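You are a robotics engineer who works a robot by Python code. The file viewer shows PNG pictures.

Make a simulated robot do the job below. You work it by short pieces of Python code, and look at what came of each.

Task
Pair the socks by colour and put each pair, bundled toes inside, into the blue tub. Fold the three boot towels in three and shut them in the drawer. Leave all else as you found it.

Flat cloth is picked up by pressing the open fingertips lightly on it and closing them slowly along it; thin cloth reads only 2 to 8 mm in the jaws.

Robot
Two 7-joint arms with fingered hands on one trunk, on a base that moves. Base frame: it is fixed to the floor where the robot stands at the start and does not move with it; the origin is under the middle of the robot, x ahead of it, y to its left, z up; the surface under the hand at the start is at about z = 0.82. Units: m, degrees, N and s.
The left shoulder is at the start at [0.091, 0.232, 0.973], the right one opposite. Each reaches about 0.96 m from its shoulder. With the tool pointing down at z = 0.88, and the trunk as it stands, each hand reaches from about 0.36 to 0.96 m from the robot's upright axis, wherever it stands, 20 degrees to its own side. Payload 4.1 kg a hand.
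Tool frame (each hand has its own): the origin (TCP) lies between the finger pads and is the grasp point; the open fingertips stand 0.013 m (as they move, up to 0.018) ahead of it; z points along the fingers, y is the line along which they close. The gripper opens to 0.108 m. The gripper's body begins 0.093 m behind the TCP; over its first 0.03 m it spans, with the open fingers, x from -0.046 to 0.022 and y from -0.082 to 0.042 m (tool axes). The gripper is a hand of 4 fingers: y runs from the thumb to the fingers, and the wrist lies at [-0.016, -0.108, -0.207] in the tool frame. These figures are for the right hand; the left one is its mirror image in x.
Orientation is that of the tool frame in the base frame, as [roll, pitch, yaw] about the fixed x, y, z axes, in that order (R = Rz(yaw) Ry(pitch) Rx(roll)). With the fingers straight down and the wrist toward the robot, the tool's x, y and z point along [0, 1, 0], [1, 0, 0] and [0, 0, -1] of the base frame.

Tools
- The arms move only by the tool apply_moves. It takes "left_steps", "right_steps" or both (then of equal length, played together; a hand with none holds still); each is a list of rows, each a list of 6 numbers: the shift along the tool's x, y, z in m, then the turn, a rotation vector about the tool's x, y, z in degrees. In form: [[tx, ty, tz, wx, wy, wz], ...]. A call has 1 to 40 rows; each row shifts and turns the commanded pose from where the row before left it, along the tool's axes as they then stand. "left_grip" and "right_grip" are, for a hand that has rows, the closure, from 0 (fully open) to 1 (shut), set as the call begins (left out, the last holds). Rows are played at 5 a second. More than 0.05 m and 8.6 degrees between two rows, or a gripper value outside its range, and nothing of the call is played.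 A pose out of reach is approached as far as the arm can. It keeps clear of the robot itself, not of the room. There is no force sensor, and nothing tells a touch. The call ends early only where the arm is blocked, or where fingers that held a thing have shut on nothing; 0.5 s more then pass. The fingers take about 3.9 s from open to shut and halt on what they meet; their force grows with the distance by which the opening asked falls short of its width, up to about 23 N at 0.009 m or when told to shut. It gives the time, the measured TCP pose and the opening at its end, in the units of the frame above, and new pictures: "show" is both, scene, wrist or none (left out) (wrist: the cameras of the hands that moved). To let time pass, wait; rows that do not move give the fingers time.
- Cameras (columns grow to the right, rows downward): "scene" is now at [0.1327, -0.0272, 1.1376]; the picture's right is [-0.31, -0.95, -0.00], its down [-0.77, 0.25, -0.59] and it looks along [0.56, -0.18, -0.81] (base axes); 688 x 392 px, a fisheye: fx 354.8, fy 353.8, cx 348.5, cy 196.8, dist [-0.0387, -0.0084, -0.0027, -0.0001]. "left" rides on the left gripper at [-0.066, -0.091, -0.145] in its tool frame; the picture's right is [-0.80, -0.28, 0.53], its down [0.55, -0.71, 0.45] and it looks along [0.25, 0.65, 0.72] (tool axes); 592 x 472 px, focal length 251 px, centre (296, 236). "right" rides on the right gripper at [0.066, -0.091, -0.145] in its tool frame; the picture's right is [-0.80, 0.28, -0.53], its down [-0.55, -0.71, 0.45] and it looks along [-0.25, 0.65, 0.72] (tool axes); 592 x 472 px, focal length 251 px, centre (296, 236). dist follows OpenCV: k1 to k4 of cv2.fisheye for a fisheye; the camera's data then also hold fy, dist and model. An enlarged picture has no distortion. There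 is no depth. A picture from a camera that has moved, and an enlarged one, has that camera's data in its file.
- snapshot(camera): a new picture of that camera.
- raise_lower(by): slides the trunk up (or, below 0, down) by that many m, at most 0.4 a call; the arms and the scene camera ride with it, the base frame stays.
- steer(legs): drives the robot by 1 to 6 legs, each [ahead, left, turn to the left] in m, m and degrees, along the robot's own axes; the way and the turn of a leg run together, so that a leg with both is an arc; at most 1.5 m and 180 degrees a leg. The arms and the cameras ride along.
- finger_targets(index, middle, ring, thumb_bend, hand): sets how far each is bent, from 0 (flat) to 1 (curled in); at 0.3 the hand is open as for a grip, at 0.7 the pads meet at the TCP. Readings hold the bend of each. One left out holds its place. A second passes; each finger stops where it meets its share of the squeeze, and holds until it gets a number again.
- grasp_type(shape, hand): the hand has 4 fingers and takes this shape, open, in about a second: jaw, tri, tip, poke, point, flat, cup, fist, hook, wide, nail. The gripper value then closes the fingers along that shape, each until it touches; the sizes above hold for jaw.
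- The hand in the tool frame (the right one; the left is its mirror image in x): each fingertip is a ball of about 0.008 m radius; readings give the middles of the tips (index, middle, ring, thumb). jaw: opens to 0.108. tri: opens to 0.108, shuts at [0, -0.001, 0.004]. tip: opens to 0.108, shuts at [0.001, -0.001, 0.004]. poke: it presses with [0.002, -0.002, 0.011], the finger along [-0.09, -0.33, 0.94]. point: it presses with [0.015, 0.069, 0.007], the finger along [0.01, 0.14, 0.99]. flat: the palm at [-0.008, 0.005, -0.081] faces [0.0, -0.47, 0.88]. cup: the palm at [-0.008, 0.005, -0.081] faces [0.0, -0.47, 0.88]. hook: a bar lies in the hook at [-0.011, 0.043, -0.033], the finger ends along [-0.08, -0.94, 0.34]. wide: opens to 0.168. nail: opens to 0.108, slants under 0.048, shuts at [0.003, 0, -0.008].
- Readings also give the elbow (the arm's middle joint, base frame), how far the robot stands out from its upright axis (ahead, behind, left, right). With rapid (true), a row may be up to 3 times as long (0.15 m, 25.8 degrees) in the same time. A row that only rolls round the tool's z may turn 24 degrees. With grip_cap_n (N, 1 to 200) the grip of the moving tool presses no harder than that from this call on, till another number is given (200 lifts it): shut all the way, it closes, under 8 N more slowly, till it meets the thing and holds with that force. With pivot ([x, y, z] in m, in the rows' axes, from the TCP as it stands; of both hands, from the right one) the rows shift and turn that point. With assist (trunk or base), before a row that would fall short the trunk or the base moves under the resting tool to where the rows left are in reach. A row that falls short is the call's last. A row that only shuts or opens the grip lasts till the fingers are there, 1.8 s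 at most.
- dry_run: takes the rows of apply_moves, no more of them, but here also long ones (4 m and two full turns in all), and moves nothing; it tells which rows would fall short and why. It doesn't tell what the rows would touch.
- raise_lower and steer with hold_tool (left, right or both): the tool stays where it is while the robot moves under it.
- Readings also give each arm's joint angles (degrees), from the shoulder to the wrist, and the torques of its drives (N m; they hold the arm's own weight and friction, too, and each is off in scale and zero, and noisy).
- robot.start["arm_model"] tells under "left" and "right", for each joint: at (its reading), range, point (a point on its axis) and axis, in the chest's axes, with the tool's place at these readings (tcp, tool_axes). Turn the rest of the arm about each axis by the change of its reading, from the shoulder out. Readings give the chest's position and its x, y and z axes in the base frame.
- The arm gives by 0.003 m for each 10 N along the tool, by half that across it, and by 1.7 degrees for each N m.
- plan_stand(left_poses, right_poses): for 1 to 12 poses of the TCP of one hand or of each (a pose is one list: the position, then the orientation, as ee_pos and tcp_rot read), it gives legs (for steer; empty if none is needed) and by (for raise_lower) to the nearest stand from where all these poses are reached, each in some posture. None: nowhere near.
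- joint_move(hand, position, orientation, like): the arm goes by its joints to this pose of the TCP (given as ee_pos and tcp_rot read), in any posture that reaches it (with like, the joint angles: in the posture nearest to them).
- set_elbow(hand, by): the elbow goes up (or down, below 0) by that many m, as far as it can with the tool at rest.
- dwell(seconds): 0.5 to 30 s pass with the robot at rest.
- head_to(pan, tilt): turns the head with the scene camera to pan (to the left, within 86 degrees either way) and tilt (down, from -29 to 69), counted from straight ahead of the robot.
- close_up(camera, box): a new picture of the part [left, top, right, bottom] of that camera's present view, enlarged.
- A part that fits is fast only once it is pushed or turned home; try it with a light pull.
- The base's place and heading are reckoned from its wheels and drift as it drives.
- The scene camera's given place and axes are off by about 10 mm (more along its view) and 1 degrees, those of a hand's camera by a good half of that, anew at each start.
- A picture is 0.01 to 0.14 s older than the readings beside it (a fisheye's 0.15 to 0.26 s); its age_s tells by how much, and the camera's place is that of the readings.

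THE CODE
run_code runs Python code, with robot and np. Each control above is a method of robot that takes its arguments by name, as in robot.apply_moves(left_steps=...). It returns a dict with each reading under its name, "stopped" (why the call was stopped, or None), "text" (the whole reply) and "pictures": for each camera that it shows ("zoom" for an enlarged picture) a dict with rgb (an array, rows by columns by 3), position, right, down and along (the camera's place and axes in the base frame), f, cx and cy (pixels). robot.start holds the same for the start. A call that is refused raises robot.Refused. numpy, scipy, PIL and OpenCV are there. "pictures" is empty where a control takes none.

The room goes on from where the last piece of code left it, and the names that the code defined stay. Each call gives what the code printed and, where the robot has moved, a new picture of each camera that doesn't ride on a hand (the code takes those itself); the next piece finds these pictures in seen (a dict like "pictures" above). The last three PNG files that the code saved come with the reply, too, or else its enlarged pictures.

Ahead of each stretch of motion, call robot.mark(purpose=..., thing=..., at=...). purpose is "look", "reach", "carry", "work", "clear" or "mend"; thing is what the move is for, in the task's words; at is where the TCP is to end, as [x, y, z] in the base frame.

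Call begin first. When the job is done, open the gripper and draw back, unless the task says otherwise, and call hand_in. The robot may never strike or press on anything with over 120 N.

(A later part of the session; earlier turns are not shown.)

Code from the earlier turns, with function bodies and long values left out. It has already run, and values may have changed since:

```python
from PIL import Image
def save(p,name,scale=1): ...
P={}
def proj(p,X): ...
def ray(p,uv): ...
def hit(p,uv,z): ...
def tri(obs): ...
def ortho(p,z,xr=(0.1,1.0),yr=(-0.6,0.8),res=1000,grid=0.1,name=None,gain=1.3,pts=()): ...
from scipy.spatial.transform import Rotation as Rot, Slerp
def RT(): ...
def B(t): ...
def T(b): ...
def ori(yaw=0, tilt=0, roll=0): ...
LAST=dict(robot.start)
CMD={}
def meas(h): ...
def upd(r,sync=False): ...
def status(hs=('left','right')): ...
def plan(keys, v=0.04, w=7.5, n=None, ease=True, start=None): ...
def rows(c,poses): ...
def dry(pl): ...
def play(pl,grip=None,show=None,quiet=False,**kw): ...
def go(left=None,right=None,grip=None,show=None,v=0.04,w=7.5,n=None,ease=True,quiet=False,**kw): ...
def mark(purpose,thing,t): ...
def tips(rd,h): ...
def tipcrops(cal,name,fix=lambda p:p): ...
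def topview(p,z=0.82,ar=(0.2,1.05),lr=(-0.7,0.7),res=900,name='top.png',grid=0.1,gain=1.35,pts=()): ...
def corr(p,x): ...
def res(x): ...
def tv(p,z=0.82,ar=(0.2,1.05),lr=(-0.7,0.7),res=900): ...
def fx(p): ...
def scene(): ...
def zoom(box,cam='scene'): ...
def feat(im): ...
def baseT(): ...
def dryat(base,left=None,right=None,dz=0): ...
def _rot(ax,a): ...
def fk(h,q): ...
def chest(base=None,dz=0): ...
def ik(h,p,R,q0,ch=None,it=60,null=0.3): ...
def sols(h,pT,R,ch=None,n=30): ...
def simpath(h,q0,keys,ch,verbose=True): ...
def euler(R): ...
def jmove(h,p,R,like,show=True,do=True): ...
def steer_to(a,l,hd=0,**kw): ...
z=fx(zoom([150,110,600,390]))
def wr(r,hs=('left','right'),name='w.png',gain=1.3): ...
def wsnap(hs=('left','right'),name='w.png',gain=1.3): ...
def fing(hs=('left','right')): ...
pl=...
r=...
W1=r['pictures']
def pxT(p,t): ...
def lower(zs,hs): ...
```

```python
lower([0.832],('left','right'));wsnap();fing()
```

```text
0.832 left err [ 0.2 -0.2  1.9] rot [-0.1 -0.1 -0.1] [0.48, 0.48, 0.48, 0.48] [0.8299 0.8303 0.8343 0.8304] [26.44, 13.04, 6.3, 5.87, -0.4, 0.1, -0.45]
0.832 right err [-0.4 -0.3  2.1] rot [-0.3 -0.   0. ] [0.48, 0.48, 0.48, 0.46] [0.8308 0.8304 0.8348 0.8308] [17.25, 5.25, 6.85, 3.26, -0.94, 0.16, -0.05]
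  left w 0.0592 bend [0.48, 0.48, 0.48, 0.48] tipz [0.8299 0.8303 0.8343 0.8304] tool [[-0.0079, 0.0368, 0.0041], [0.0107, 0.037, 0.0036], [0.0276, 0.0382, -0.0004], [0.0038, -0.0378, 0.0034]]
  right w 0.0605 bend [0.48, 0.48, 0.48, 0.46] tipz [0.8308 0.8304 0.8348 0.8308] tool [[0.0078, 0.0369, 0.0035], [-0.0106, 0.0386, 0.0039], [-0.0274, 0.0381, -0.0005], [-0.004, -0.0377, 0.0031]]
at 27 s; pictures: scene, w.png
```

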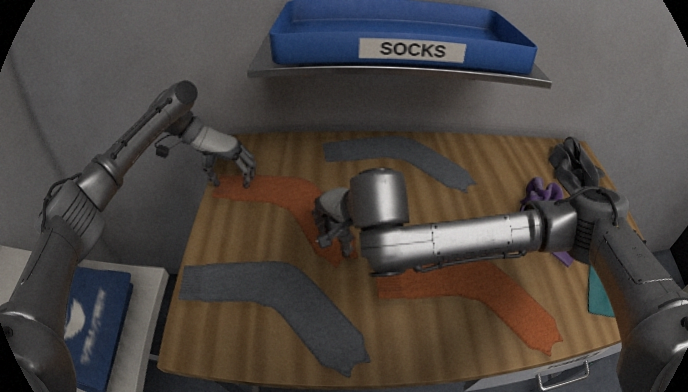

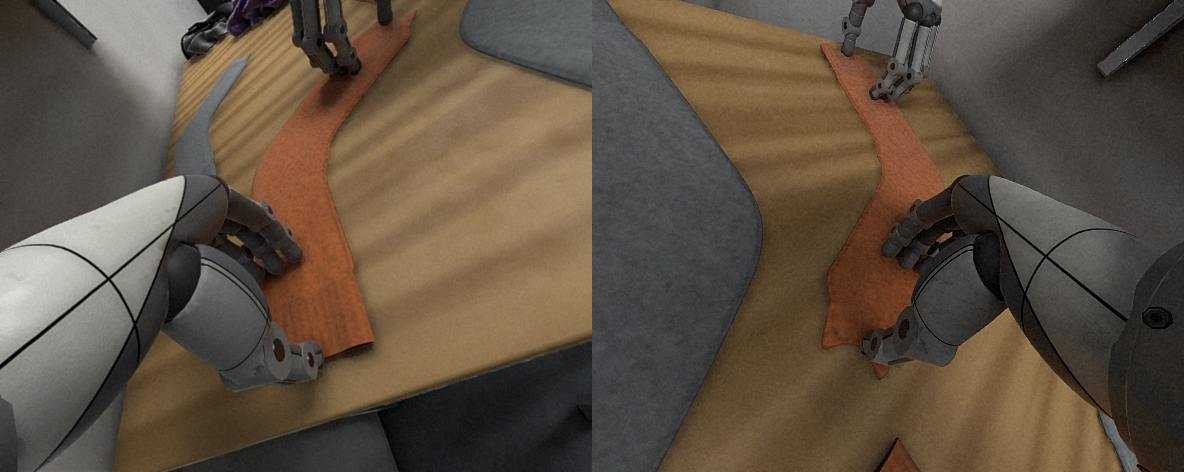

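```python
def grip(g,n=2,show=None,**kw):
    a={}
    for h,v in g.items(): a[h+'_steps']=[[0]*6]*n;a[h+'_grip']=float(v)
    if show:a['show']=show
    r=upd(robot.apply_moves(**a,**kw));status(tuple(g));return r
r=grip({'left':1,'right':1},n=4,show='wrist');wr(r);fing()
```

```text
t 31.9 stopped None
  left T [0.7151 0.4545 0.8344] err mm [ 0.1 -0.5  2.4] deg 0.1 w 0.0 elbowT [0.38 0.6  1.08] q [56.5, 41.3, -41.8, 59.5, 97.5, -77.9, -68.6]
  right T [0.5508 0.2073 0.8345] err mm [-0.2 -0.7  2.5] deg 0.2 w 0.0 elbowT [ 0.39 -0.2   1.05] q [58.6, 35.1, -80.3, 115.4, 26.6, -69.0, 70.6]
  left w 0.0 bend [0.67, 0.68, 0.71, 0.7] tipz [0.8299 0.8305 0.8345 0.831 ] tool [[-0.0089, 0.0115, 0.0045], [0.0097, 0.0101, 0.0039], [0.0264, 0.0051, -0.0001], [-0.0016, -0.0043, 0.0034]]
  right w 0.0 bend [0.67, 0.72, 0.71, 0.7] tipz [0.8296 0.8326 0.8333 0.8308] tool [[0.0019, 0.0102, 0.0049], [-0.0094, 0.0024, 0.0019], [-0.0269, 0.0009, 0.0012], [0.0024, -0.0032, 0.0037]]
at 32 s; pictures: scene, w.png
```

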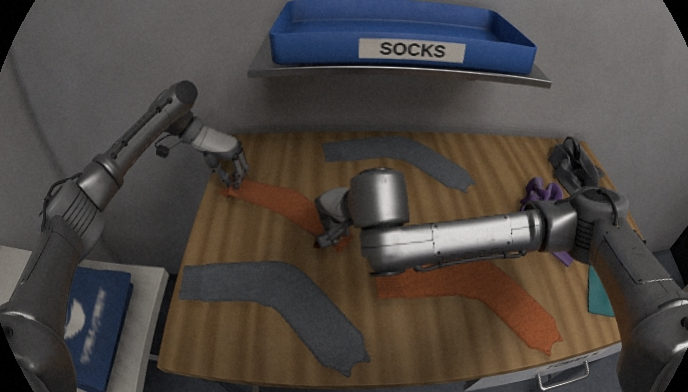

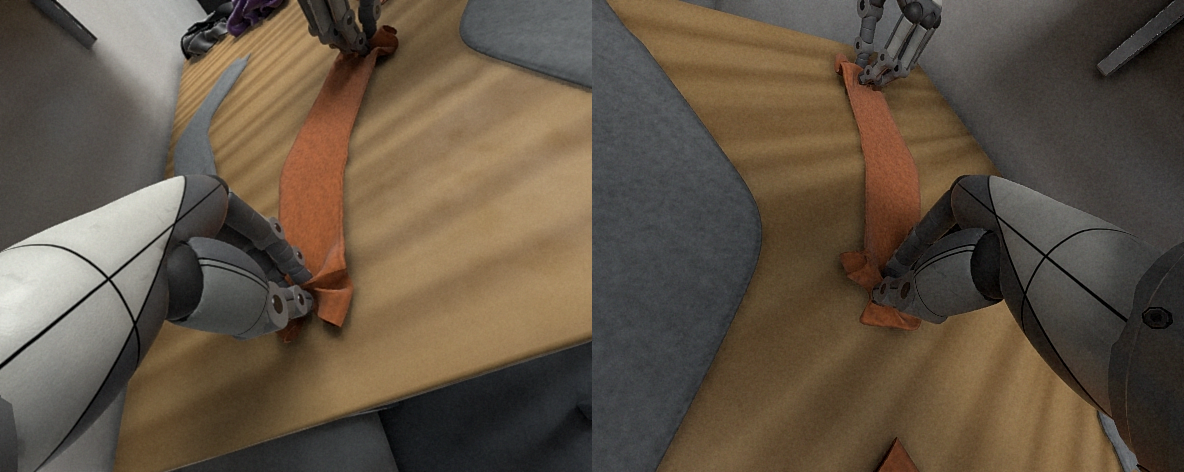

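```python
pl=plan({'left':[((0.70,0.436,0.875),ori(-86)),((0.60,0.25,0.935),ori(-84)),((0.515,0.035,0.92),ori(-81))],'right':[((0.555,0.217,0.875),ori(30)),((0.465,0.032,0.935),ori(33)),((0.395,-0.188,0.92),ori(36))]},v=0.03)
r=dry(pl)
if 'short' not in r['text']:
    mark('carry','orange sock onto its mate',(0.515,0.035,0.92))
    r=play(pl,show='wrist');wr(r);fing()
```

```text
dry: every row is in reach
left fingertips at the last pose, as now bent (base frame): [[0.476, 0.179, 0.916], [0.492, 0.19, 0.916], [0.505, 0.202, 0.92], [0.475, 0.197, 0.917]]
right fingertips at the last pose, as now bent (base frame): [[0.438, -0.046, 0.915], [0.443, -0.06, 0.918], [0.457, -0.07, 0.919], [0.431, -0.057, 0.917]]
t 37.1 stopped None
  left T [0.5149 0.0349 0.9198] err mm [-0.1 -0.1 -0.2] deg 0.3 w 0.0 elbowT [0.41 0.47 1.04] q [61.0, 20.8, -59.5, 108.0, 61.4, -69.1, 8.8]
  right T [ 0.3953 -0.1882  0.9201] err mm [ 0.3 -0.2  0.1] deg 0.3 w 0.0 elbowT [ 0.07 -0.42  1.31] q [96.2, 110.7, -137.5, 142.9, 36.4, -19.0, 41.0]
  left w 0.0 bend [0.67, 0.68, 0.71, 0.7] tipz [0.9154 0.9148 0.9198 0.9164] tool [[-0.0089, 0.0115, 0.0045], [0.0097, 0.0096, 0.005], [0.0264, 0.0051, -0.0001], [-0.0016, -0.0043, 0.0034]]
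  right w 0.0 bend [0.67, 0.72, 0.71, 0.7] tipz [0.9152 0.9186 0.9189 0.9164] tool [[0.0019, 0.0102, 0.0049], [-0.01, 0.0004, 0.0015], [-0.0269, 0.0009, 0.0012], [0.0024, -0.0032, 0.0037]]
at 37 s; pictures: scene, w.png
```

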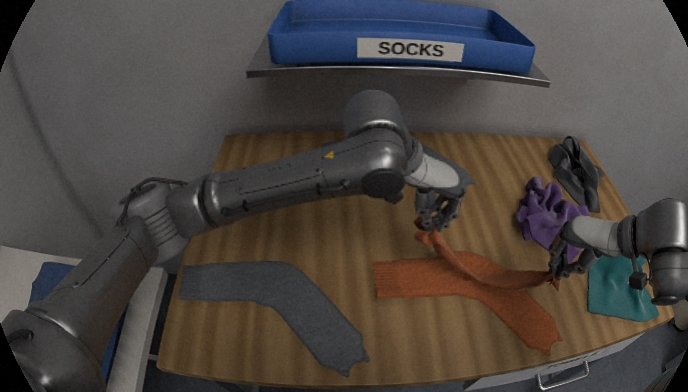

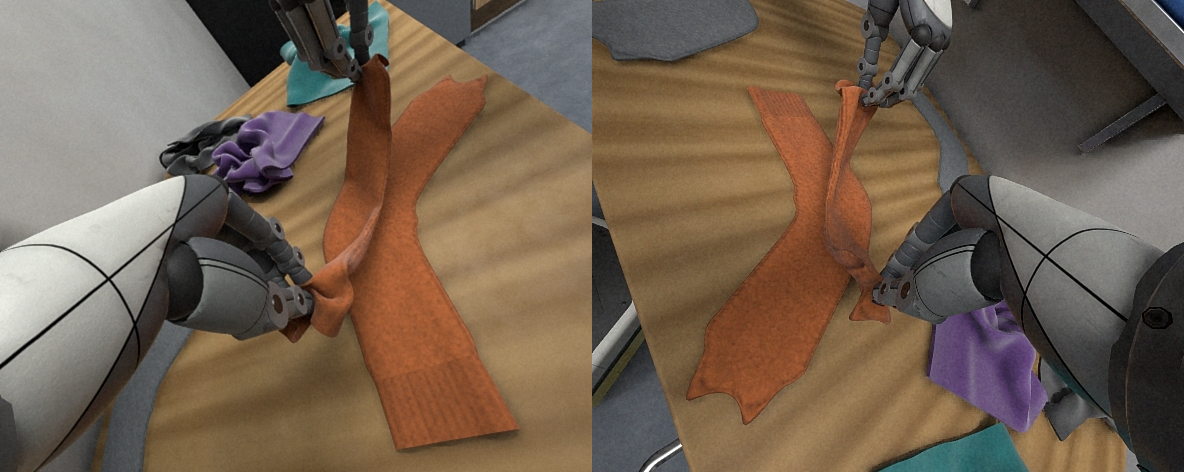

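```python
W=r['pictures']
def multi(ps,z,ar,lr,res=1400,name='m.png',grid=0.05,gain=1.3,pts=(),vert=False):
    ims=[]
    for p in ps:
        topview(p,z,ar,lr,res,'_t.png',grid,gain,pts);ims.append(np.array(Image.open('_t.png')))
    import os;os.remove('_t.png')
    Image.fromarray((np.vstack if vert else np.hstack)(ims)).save(name)
multi([fx(zoom([350,190,600,380])),W['left'],W['right']],0.83,(0.25,0.6),(-0.25,0.16),1300)
```

```text
at 37 s; pictures: m.png
```

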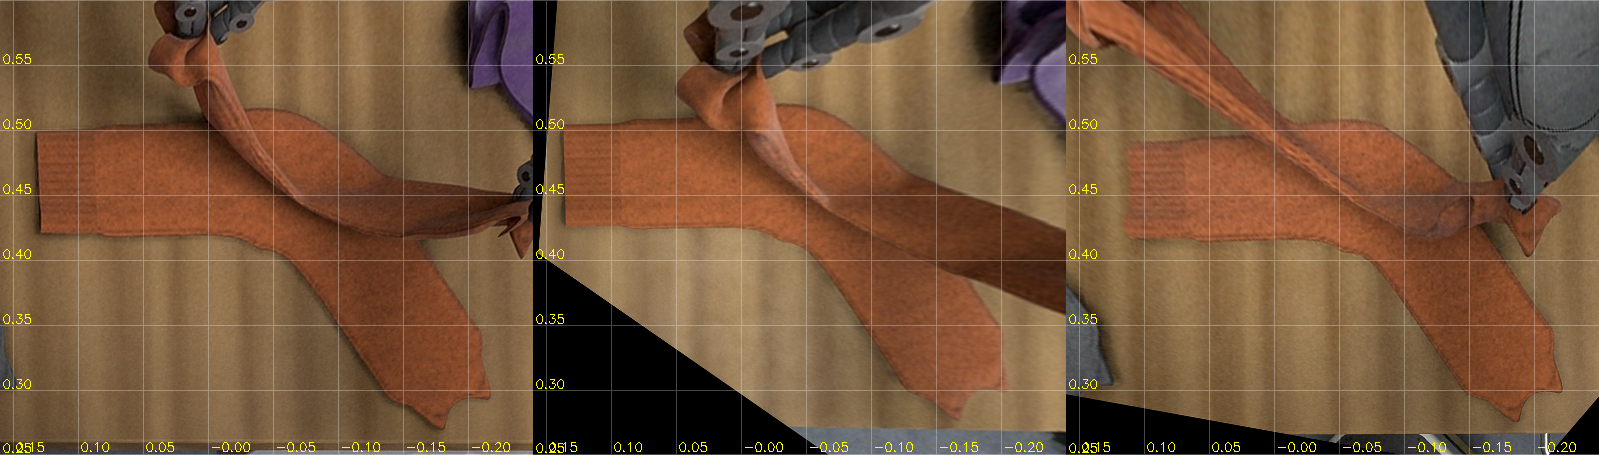

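```python
pl=plan({'left':[((0.482,0.048,0.885),ori(-82)),((0.464,0.060,0.839),ori(-82))],'right':[((0.366,-0.168,0.885),ori(36)),((0.347,-0.157,0.839),ori(36))]},v=0.02)
r=dry(pl)
if 'short' not in r['text']:
    mark('carry','orange sock onto its mate',(0.464,0.060,0.839))
    r=play(pl,show='wrist');wr(r);fing();W=r['pictures']
    multi([fx(zoom([350,190,600,380])),W['left'],W['right']],0.825,(0.25,0.6),(-0.25,0.16),1300)
```

```text
dry: every row is in reach
left fingertips at the last pose, as now bent (base frame): [[0.419, 0.187, 0.835], [0.436, 0.197, 0.834], [0.449, 0.209, 0.839], [0.419, 0.205, 0.836]]
right fingertips at the last pose, as now bent (base frame): [[0.383, -0.032, 0.834], [0.388, -0.046, 0.837], [0.401, -0.056, 0.838], [0.375, -0.042, 0.836]]
t 39.1 stopped None
  left T [0.4635 0.0595 0.8398] err mm [-0.5 -0.5  0.8] deg 0.2 w 0.0 elbowT [0.37 0.5  0.99] q [50.9, 23.1, -65.7, 114.0, 51.6, -65.5, 9.3]
  right T [ 0.3469 -0.1574  0.8394] err mm [-0.1 -0.4  0.4] deg 0.3 w 0.0 elbowT [ 0.12 -0.43  1.27] q [58.1, 101.5, -118.1, 136.0, -24.1, -17.6, 92.6]
  left w 0.0 bend [0.67, 0.68, 0.71, 0.7] tipz [0.8354 0.8348 0.8398 0.8364] tool [[-0.0089, 0.0115, 0.0045], [0.0097, 0.0096, 0.005], [0.0264, 0.0051, -0.0001], [-0.0016, -0.0043, 0.0034]]
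  right w 0.0 bend [0.65, 0.73, 0.71, 0.7] tipz [0.8345 0.8379 0.8381 0.8367] tool [[0.0003, 0.0122, 0.0049], [-0.0096, -0.0004, 0.0015], [-0.0269, 0.0009, 0.0012], [0.0023, -0.001, 0.0027]]
at 39 s; pictures: scene, w.png, m.png
```

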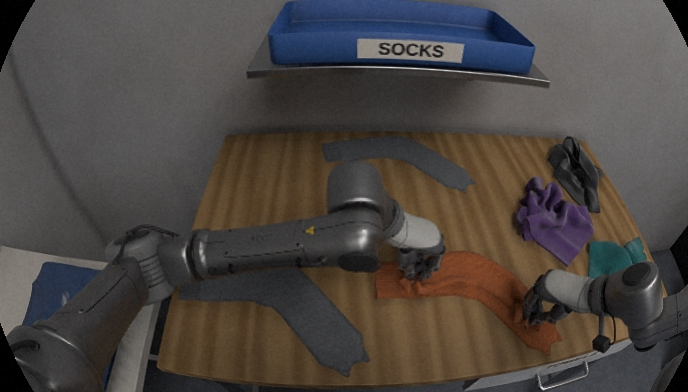

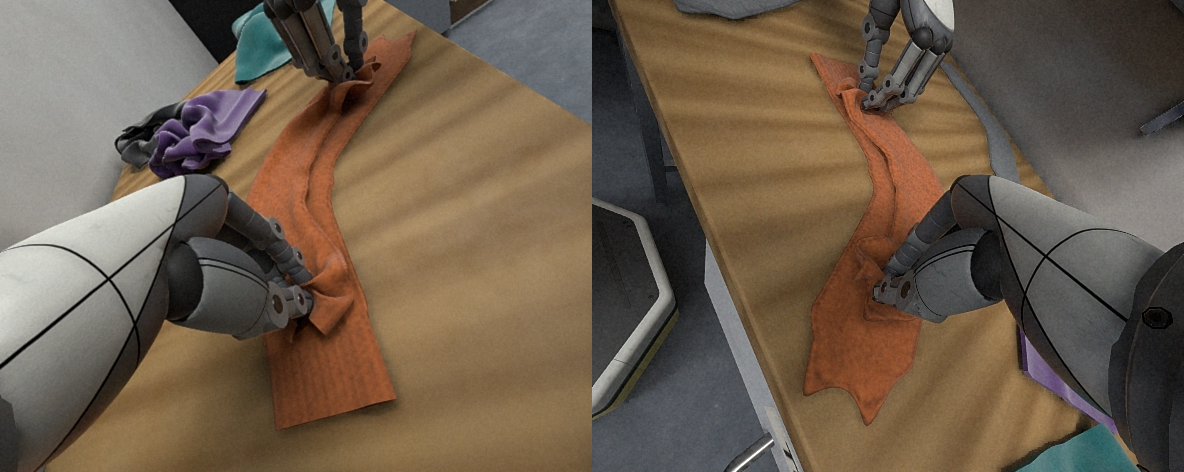

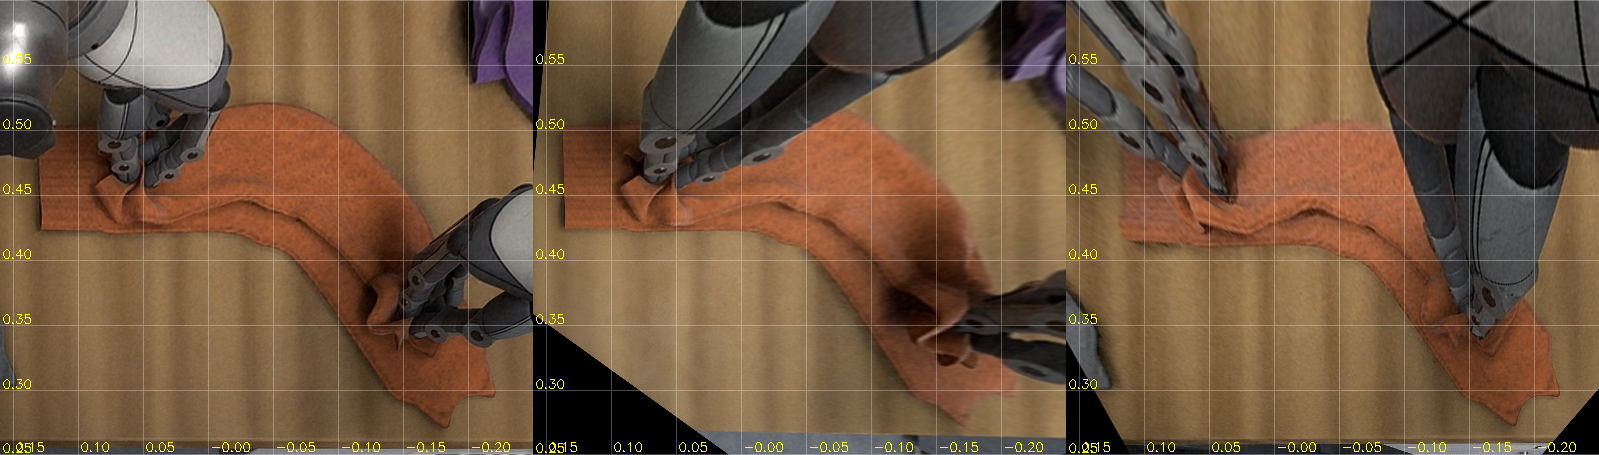

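```python
mark('work','orange socks, smooth the ends',(0.462,0.096,0.837))
go(left=[((0.462,0.068,0.837),None)],right=[((0.339,-0.162,0.837),None)],n=2,quiet=True)
r=go(left=[((0.462,0.096,0.837),None)],right=[((0.3165,-0.1785,0.837),None)],n=11,ease=False,grip={'left':0.45,'right':0.45},show='wrist');wr(r);fing()
```

```text
t 43.0 stopped None
  left T [0.4623 0.0955 0.8378] err mm [ 0.3 -0.5  0.8] deg 0.3 w 0.0588 elbowT [0.36 0.53 0.99] q [48.9, 28.0, -64.8, 117.7, 52.9, -64.8, 7.7]
  right T [ 0.3171 -0.1786  0.8375] err mm [ 0.6 -0.1  0.5] deg 0.3 w 0.0609 elbowT [ 0.09 -0.43  1.29] q [49.3, 106.1, -111.9, 133.9, -39.9, -12.6, 105.3]
  left w 0.0588 bend [0.48, 0.48, 0.48, 0.48] tipz [0.8334 0.8335 0.8382 0.8346] tool [[-0.0092, 0.037, 0.0046], [0.0099, 0.0368, 0.0044], [0.0267, 0.0378, -0.0004], [0.004, -0.0379, 0.0031]]
  right w 0.0609 bend [0.48, 0.48, 0.48, 0.46] tipz [0.8335 0.8337 0.8381 0.8346] tool [[0.0083, 0.0374, 0.0041], [-0.0104, 0.0386, 0.0039], [-0.0272, 0.0382, -0.0005], [-0.0041, -0.038, 0.0028]]
at 43 s; pictures: scene, w.png
```

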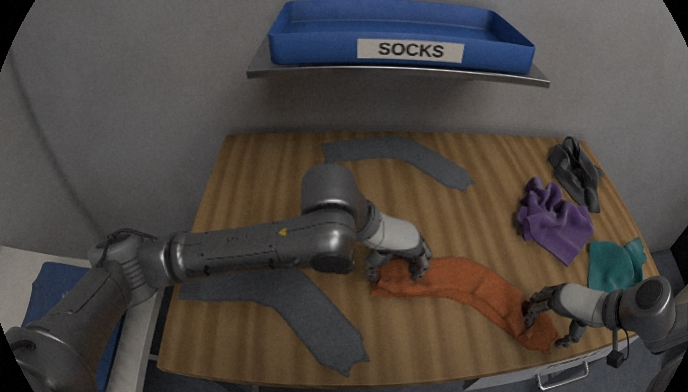

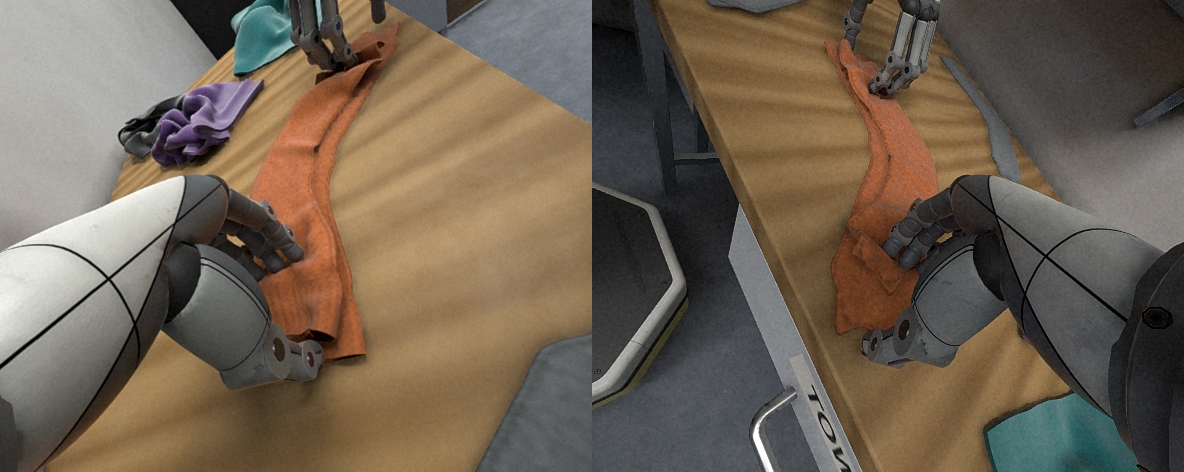

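```python
z1=zoom([160,160,400,400],'right');z2=zoom([230,10,430,170],'left');z3=zoom([490,260,610,370])
def cat(ps,name='c.png',gain=1.3,h=520):
    ims=[Image.fromarray(np.clip(p['rgb']*gain,0,255).astype(np.uint8)) for p in ps]
    ims=[np.array(i.resize((int(i.width*h/i.height),h),Image.LANCZOS)) for i in ims]
    Image.fromarray(np.hstack(ims)).save(name)
cat([z1,z2,z3])
cat([zoom([220,200,420,400],'left'),zoom([200,20,360,160],'right')],'c2.png')
```

```text
at 43 s; pictures: c.png, c2.png
```

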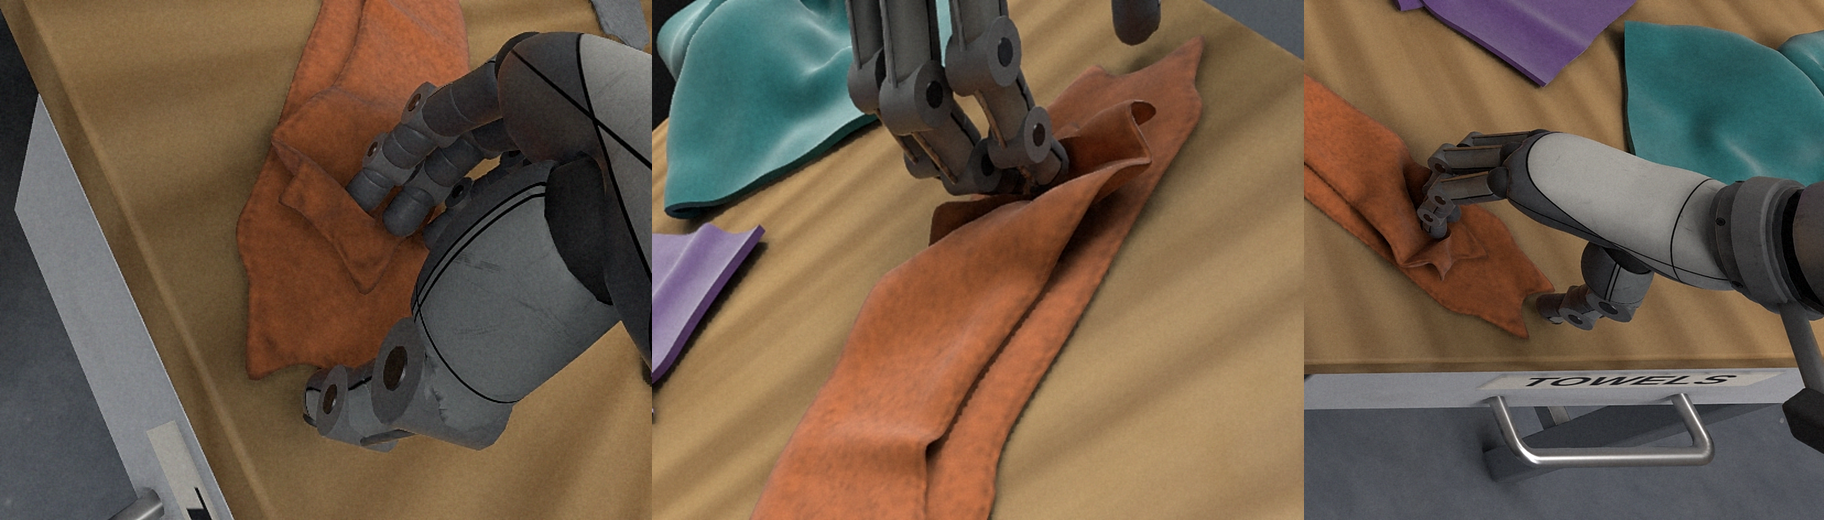

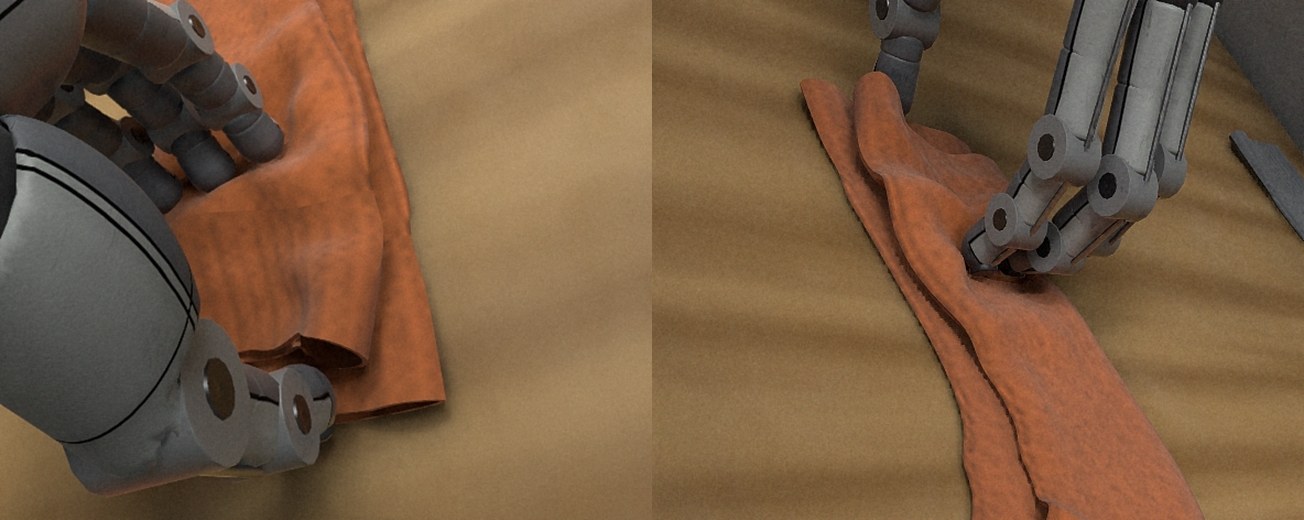

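```python
mark('reach','toes of the orange pair',(0.323,-0.174,0.8325))
go(right=[((0.323,-0.174,0.837),ori(36,2))],grip={'right':0.55},n=2,quiet=True)
go(right=[((0.323,-0.174,0.8325),ori(36,4))],n=2);fing(('right',))
r=grip({'right':1},n=2,show='wrist');fing(('right',))
cat([zoom([160,160,400,400],'right'),zoom([230,10,430,170],'left'),zoom([490,260,610,370])])
```

```text
t 44.8 stopped None
  right T [ 0.3229 -0.1742  0.8349] err mm [-0.1 -0.2  2.4] deg 0.1 w 0.049 elbowT [ 0.09 -0.43  1.28] q [41.8, 105.1, -101.9, 129.7, -61.6, -10.8, 128.4]
  right w 0.049 bend [0.52, 0.52, 0.52, 0.51] tipz [0.8335 0.8325 0.8366 0.8297] tool [[0.0092, 0.0319, 0.0037], [-0.0099, 0.0326, 0.0047], [-0.0269, 0.0321, 0.0006], [-0.0036, -0.0325, 0.0029]]
t 48.2 stopped None
  right T [ 0.3245 -0.174   0.8357] err mm [1.5 0.  3.2] deg 0.4 w 0.0 elbowT [ 0.09 -0.43  1.28] q [41.6, 105.2, -101.3, 129.6, -62.8, -10.6, 129.7]
  right w 0.0 bend [0.69, 0.71, 0.72, 0.69] tipz [0.8306 0.8308 0.8341 0.8314] tool [[0.0102, 0.0042, 0.0054], [-0.008, 0.0034, 0.0052], [-0.0272, -0.0003, 0.0016], [0.0011, -0.011, 0.0035]]
at 48 s; pictures: scene, c.png
```

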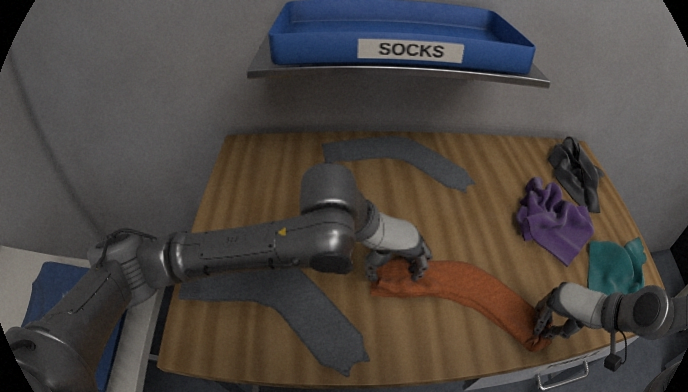

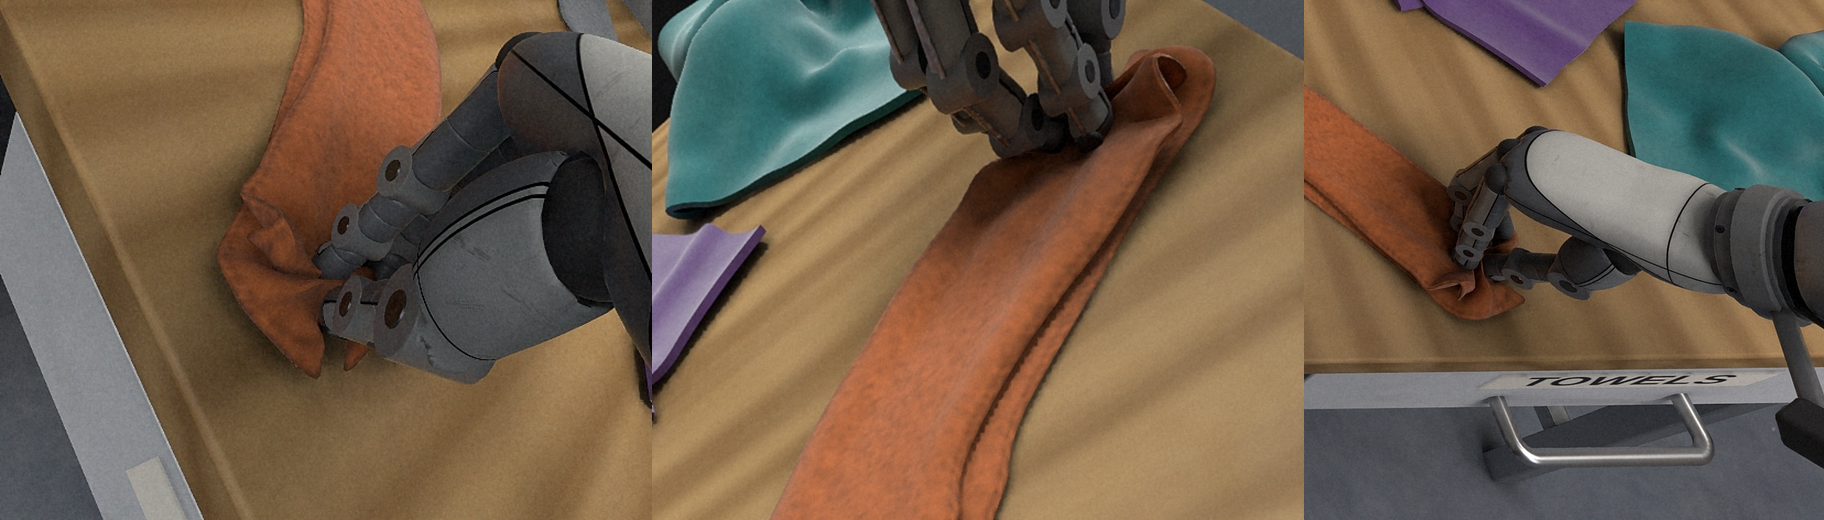

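```python
pl=plan({'right':[((0.337,-0.164,0.875),ori(37,2)),((0.385,-0.128,0.897),ori(39,0))]},v=0.02)
r=dry(pl)
if 'short' not in r['text']:
    mark('work','fold the orange toes in',(0.437,-0.088,0.847))
    r=play(pl);fing(('right',))
    cat([zoom([140,140,420,420],'right'),zoom([200,0,440,200],'left'),zoom([430,220,590,370])])
```

```text
dry: every row is in reach
right fingertips at the last pose, as now bent (base frame): [[0.4, 0.008, 0.892], [0.415, -0.002, 0.892], [0.429, -0.016, 0.896], [0.399, -0.01, 0.893]]
t 50.2 stopped None
  right T [ 0.3847 -0.1284  0.8971] err mm [-0.3 -0.4  0.1] deg 0.1 w 0.0 elbowT [ 0.13 -0.42  1.3 ] q [81.5, 101.3, -129.4, 143.8, 8.0, -21.7, 67.3]
  right w 0.0 bend [0.7, 0.71, 0.72, 0.69] tipz [0.8928 0.8919 0.8955 0.8936] tool [[0.0103, 0.0032, 0.0043], [-0.008, 0.0034, 0.0052], [-0.0272, -0.0003, 0.0016], [0.0011, -0.011, 0.0035]]
at 50 s; pictures: scene, c.png
```

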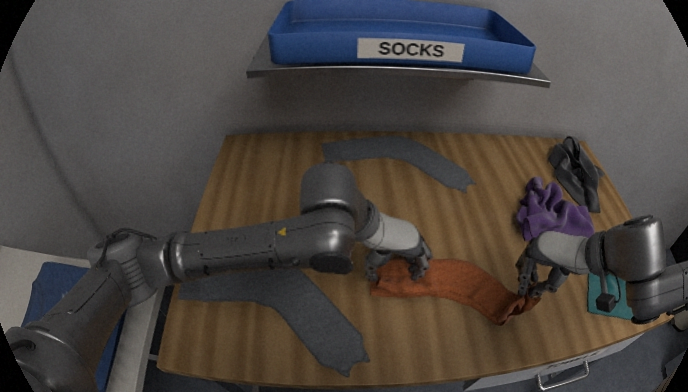

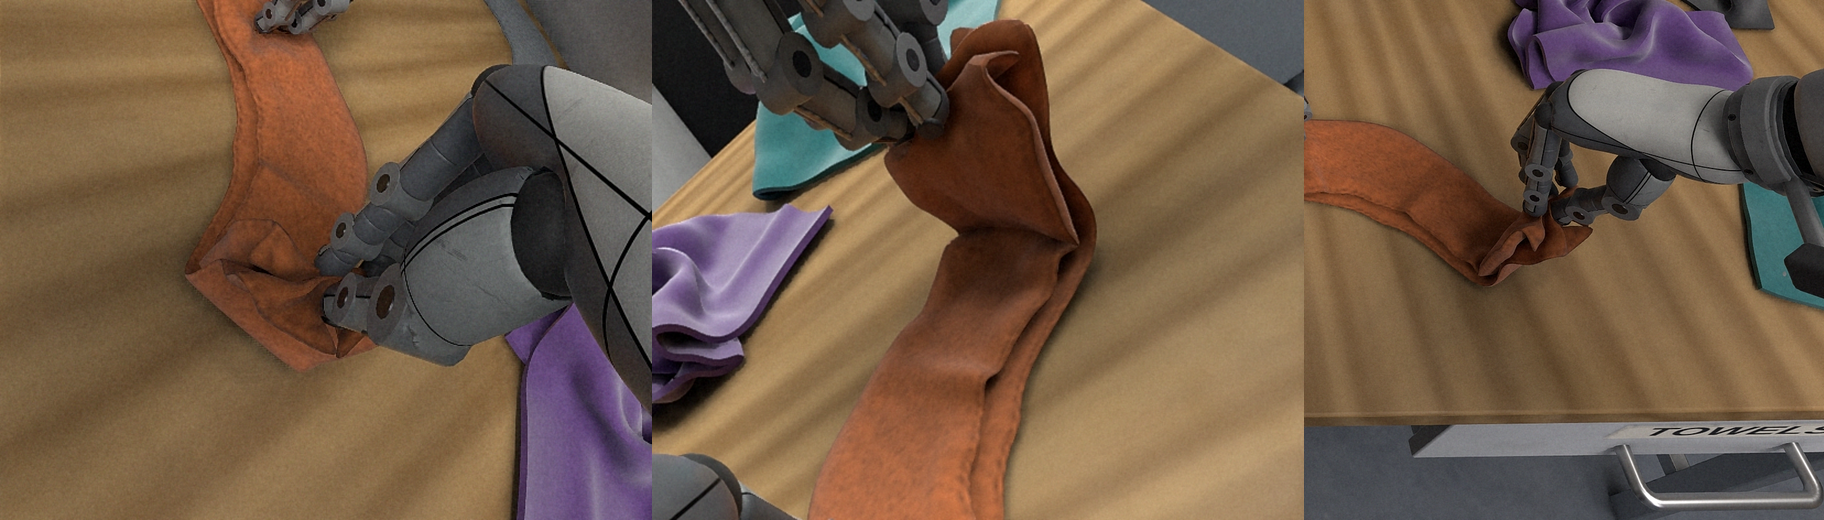

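```python
pl=plan({'right':[((0.424,-0.095,0.885),ori(44,-12)),((0.440,-0.080,0.848),ori(48,-20))]},v=0.02)
r=dry(pl)
if 'short' not in r['text']:
    r=play(pl);fing(('right',))
    cat([zoom([140,140,420,420],'right'),zoom([200,0,440,200],'left'),zoom([430,220,590,370])],'c0.png')
    grip({'right':0.6},n=1)
    cat([zoom([140,140,420,420],'right'),zoom([200,0,440,200],'left'),zoom([430,220,590,370])])
```

```text
dry: every row is in reach
right fingertips at the last pose, as now bent (base frame): [[0.435, 0.067, 0.842], [0.452, 0.06, 0.842], [0.468, 0.051, 0.847], [0.438, 0.052, 0.848]]
t 52.1 stopped None
  right T [ 0.4407 -0.0798  0.8483] err mm [0.7 0.2 0.3] deg 0.3 w 0.0 elbowT [ 0.3  -0.35  1.29] q [90.2, 74.5, -125.1, 135.1, 49.3, -36.0, 46.9]
  right w 0.0 bend [0.7, 0.71, 0.72, 0.69] tipz [0.8431 0.8423 0.847  0.8487] tool [[0.0103, 0.0032, 0.0043], [-0.008, 0.0034, 0.0052], [-0.0272, -0.0003, 0.0016], [0.0011, -0.011, 0.0035]]
t 53.8 stopped None
  right T [ 0.4408 -0.08    0.8483] err mm [0.8 0.  0.3] deg 0.3 w 0.0432 elbowT [ 0.3  -0.35  1.29] q [90.1, 74.5, -125.1, 135.1, 49.1, -36.0, 47.0]
at 54 s; pictures: scene, c0.png, c.png
```

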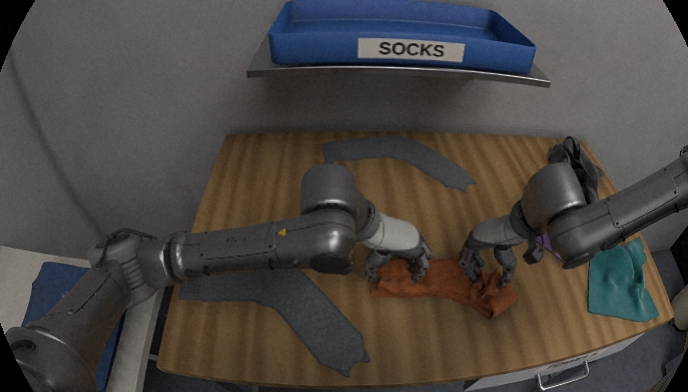

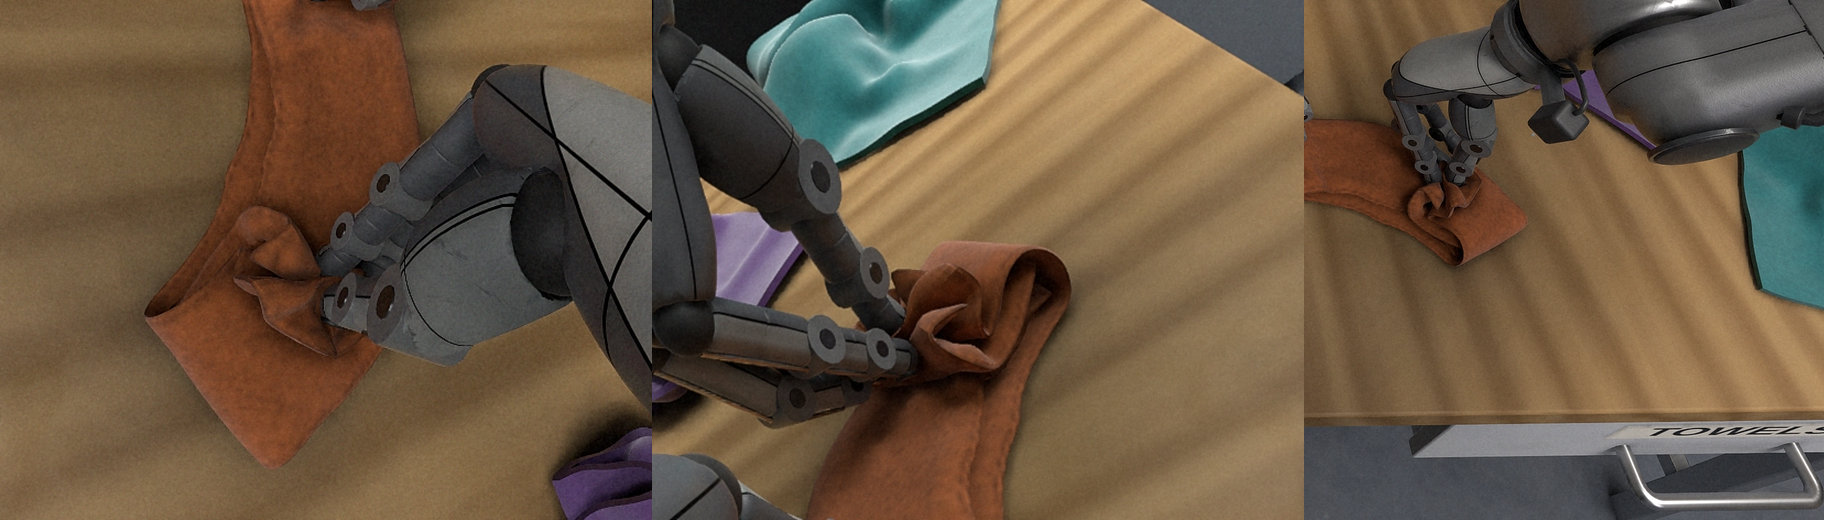

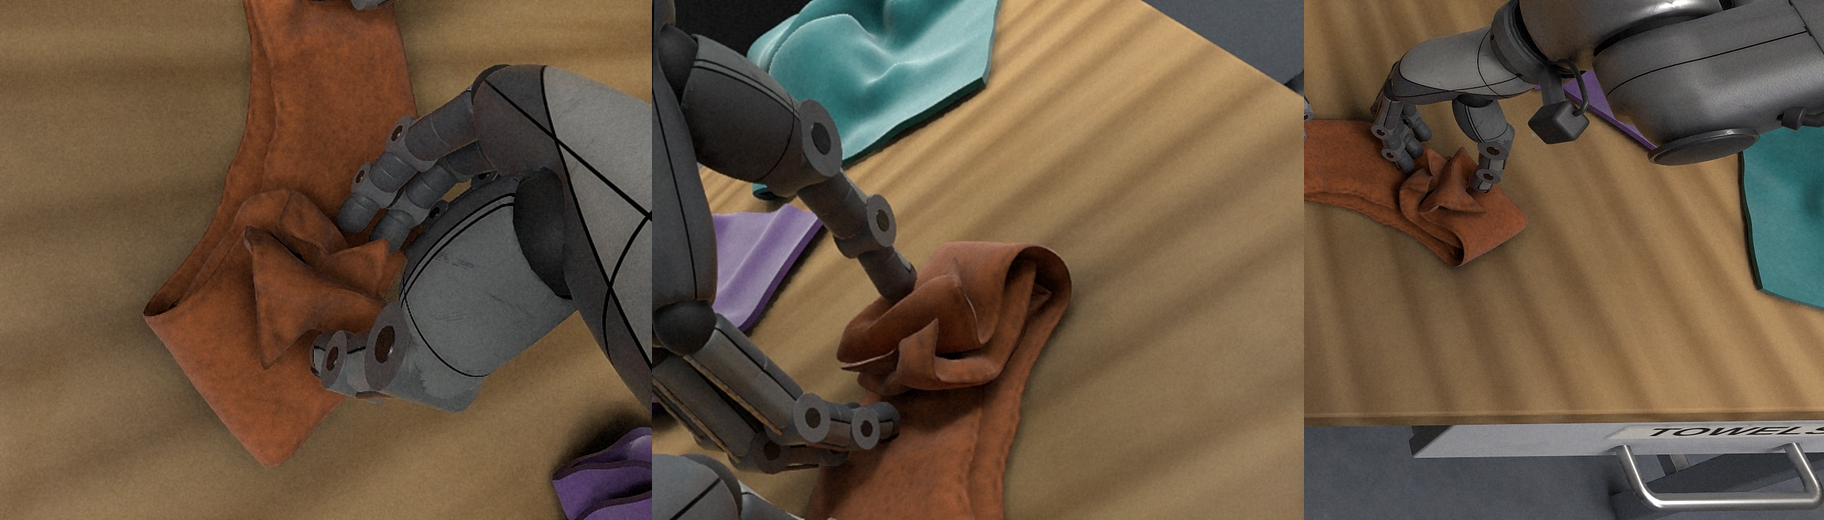

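```python
multi([fx(zoom([400,220,560,370])),robot.snapshot(camera='right')['pictures']['right']],0.835,(0.3,0.56),(-0.22,0.08),2000,'m0.png')
pl=plan({'right':[((0.436,-0.084,0.885),ori(46,-12)),((0.405,-0.111,0.893),ori(43,0)),((0.386,-0.128,0.868),ori(40,5))]},v=0.025)
r=dry(pl)
if 'short' not in r['text']:
    mark('reach','fold of the orange pair',(0.386,-0.128,0.835))
    r=play(pl,grip={'right':0.5},show='wrist');fing(('right',))
    cat([zoom([140,140,420,420],'right'),zoom([200,0,440,200],'left'),zoom([430,220,590,370])])
    multi([fx(zoom([400,220,560,370])),r['pictures']['right']],0.835,(0.3,0.56),(-0.22,0.08),2000,pts=[T(x) for x in tips(LAST,'right')])
```

```text
dry: every row is in reach
right fingertips at the last pose, as now bent (base frame): [[0.415, 0.029, 0.867], [0.431, 0.019, 0.867], [0.446, 0.011, 0.871], [0.393, -0.027, 0.862]]
t 55.4 stopped None
  right T [ 0.3862 -0.1277  0.8685] err mm [0.2 0.3 0.5] deg 0.1 w 0.052 elbowT [ 0.13 -0.43  1.26] q [50.4, 99.9, -102.1, 137.5, -12.8, -16.1, 82.1]
  right w 0.052 bend [0.51, 0.5, 0.5, 0.51] tipz [0.8676 0.8683 0.872  0.862 ] tool [[0.0092, 0.0336, 0.0039], [-0.0091, 0.0351, 0.0033], [-0.0274, 0.035, -0.0004], [-0.0032, -0.0354, 0.0034]]
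at 55 s; pictures: scene, m0.png, c.png, m.png
```

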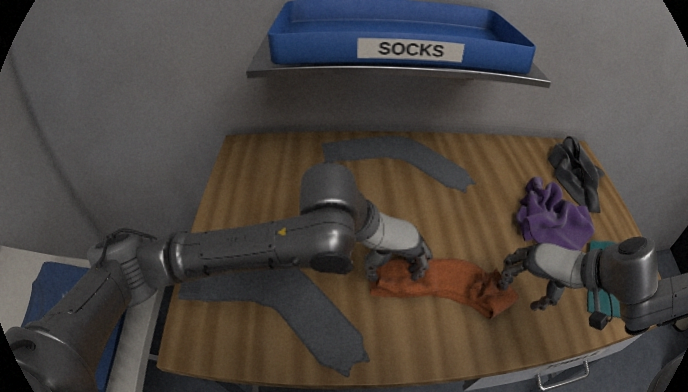

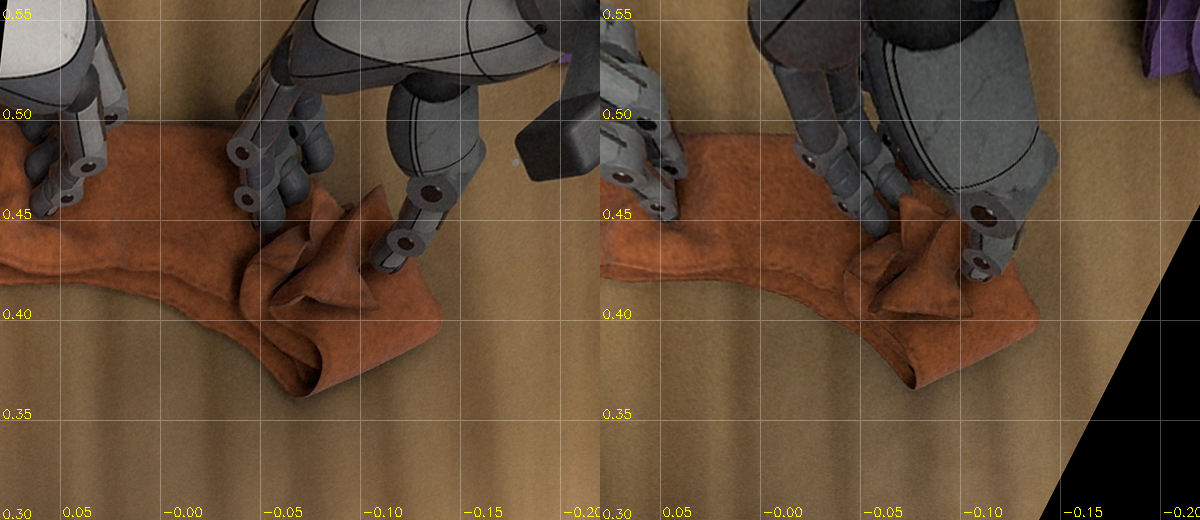

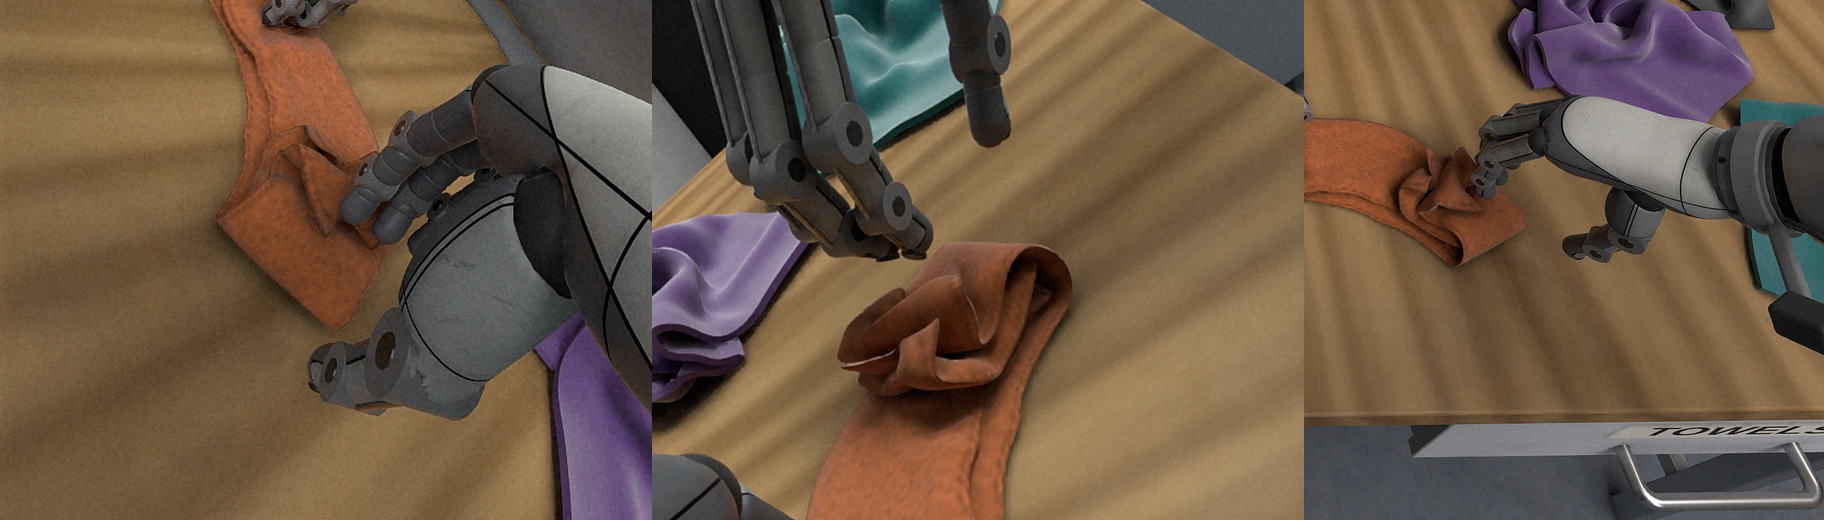

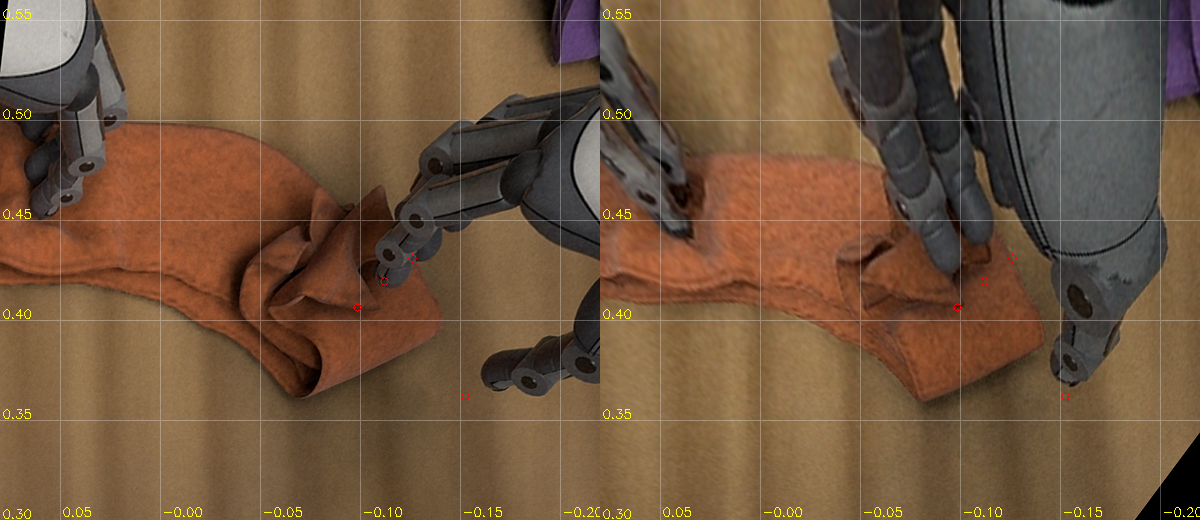

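```python
mark('reach','fold of the orange pair',(0.379,-0.101,0.835))
go(right=[((0.378,-0.104,0.858),ori(31,8)),((0.378,-0.102,0.835),ori(30,8))],grip={'right':0.63},v=0.015);fing(('right',))
cat([zoom([140,140,420,420],'right'),zoom([200,0,440,200],'left'),zoom([430,220,590,370])],'c0.png')
go(right=[((0.386,-0.0975,0.835),ori(30,6))],grip={'right':1},n=8,ease=False);fing(('right',))
cat([zoom([140,140,420,420],'right'),zoom([200,0,440,200],'left'),zoom([430,220,590,370])])
```

```text
t 56.9 stopped None
  right T [ 0.3782 -0.1017  0.8374] err mm [0.2 0.3 2.4] deg 0.2 w 0.0394 elbowT [ 0.14 -0.43  1.21] q [38.7, 92.6, -96.5, 138.2, -25.9, -31.4, 96.9]
  right w 0.0394 bend [0.56, 0.56, 0.55, 0.56] tipz [0.8373 0.8371 0.8414 0.8305] tool [[0.0075, 0.0267, 0.0039], [-0.0104, 0.0274, 0.0041], [-0.0278, 0.0279, -0.0002], [-0.0018, -0.0283, 0.003]]
t 59.1 stopped None
  right T [ 0.3862 -0.0974  0.8386] err mm [0.2 0.1 3.6] deg 0.4 w 0.0007 elbowT [ 0.16 -0.43  1.22] q [45.3, 91.5, -101.6, 138.9, -20.2, -33.0, 93.8]
  right w 0.0007 bend [0.65, 0.66, 0.71, 0.7] tipz [0.8359 0.8361 0.8376 0.8336] tool [[0.0089, 0.0147, 0.0044], [-0.0092, 0.013, 0.0039], [-0.0271, 0.0007, 0.001], [0.0013, -0.0067, 0.0043]]
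at 59 s; pictures: scene, c0.png, c.png
```

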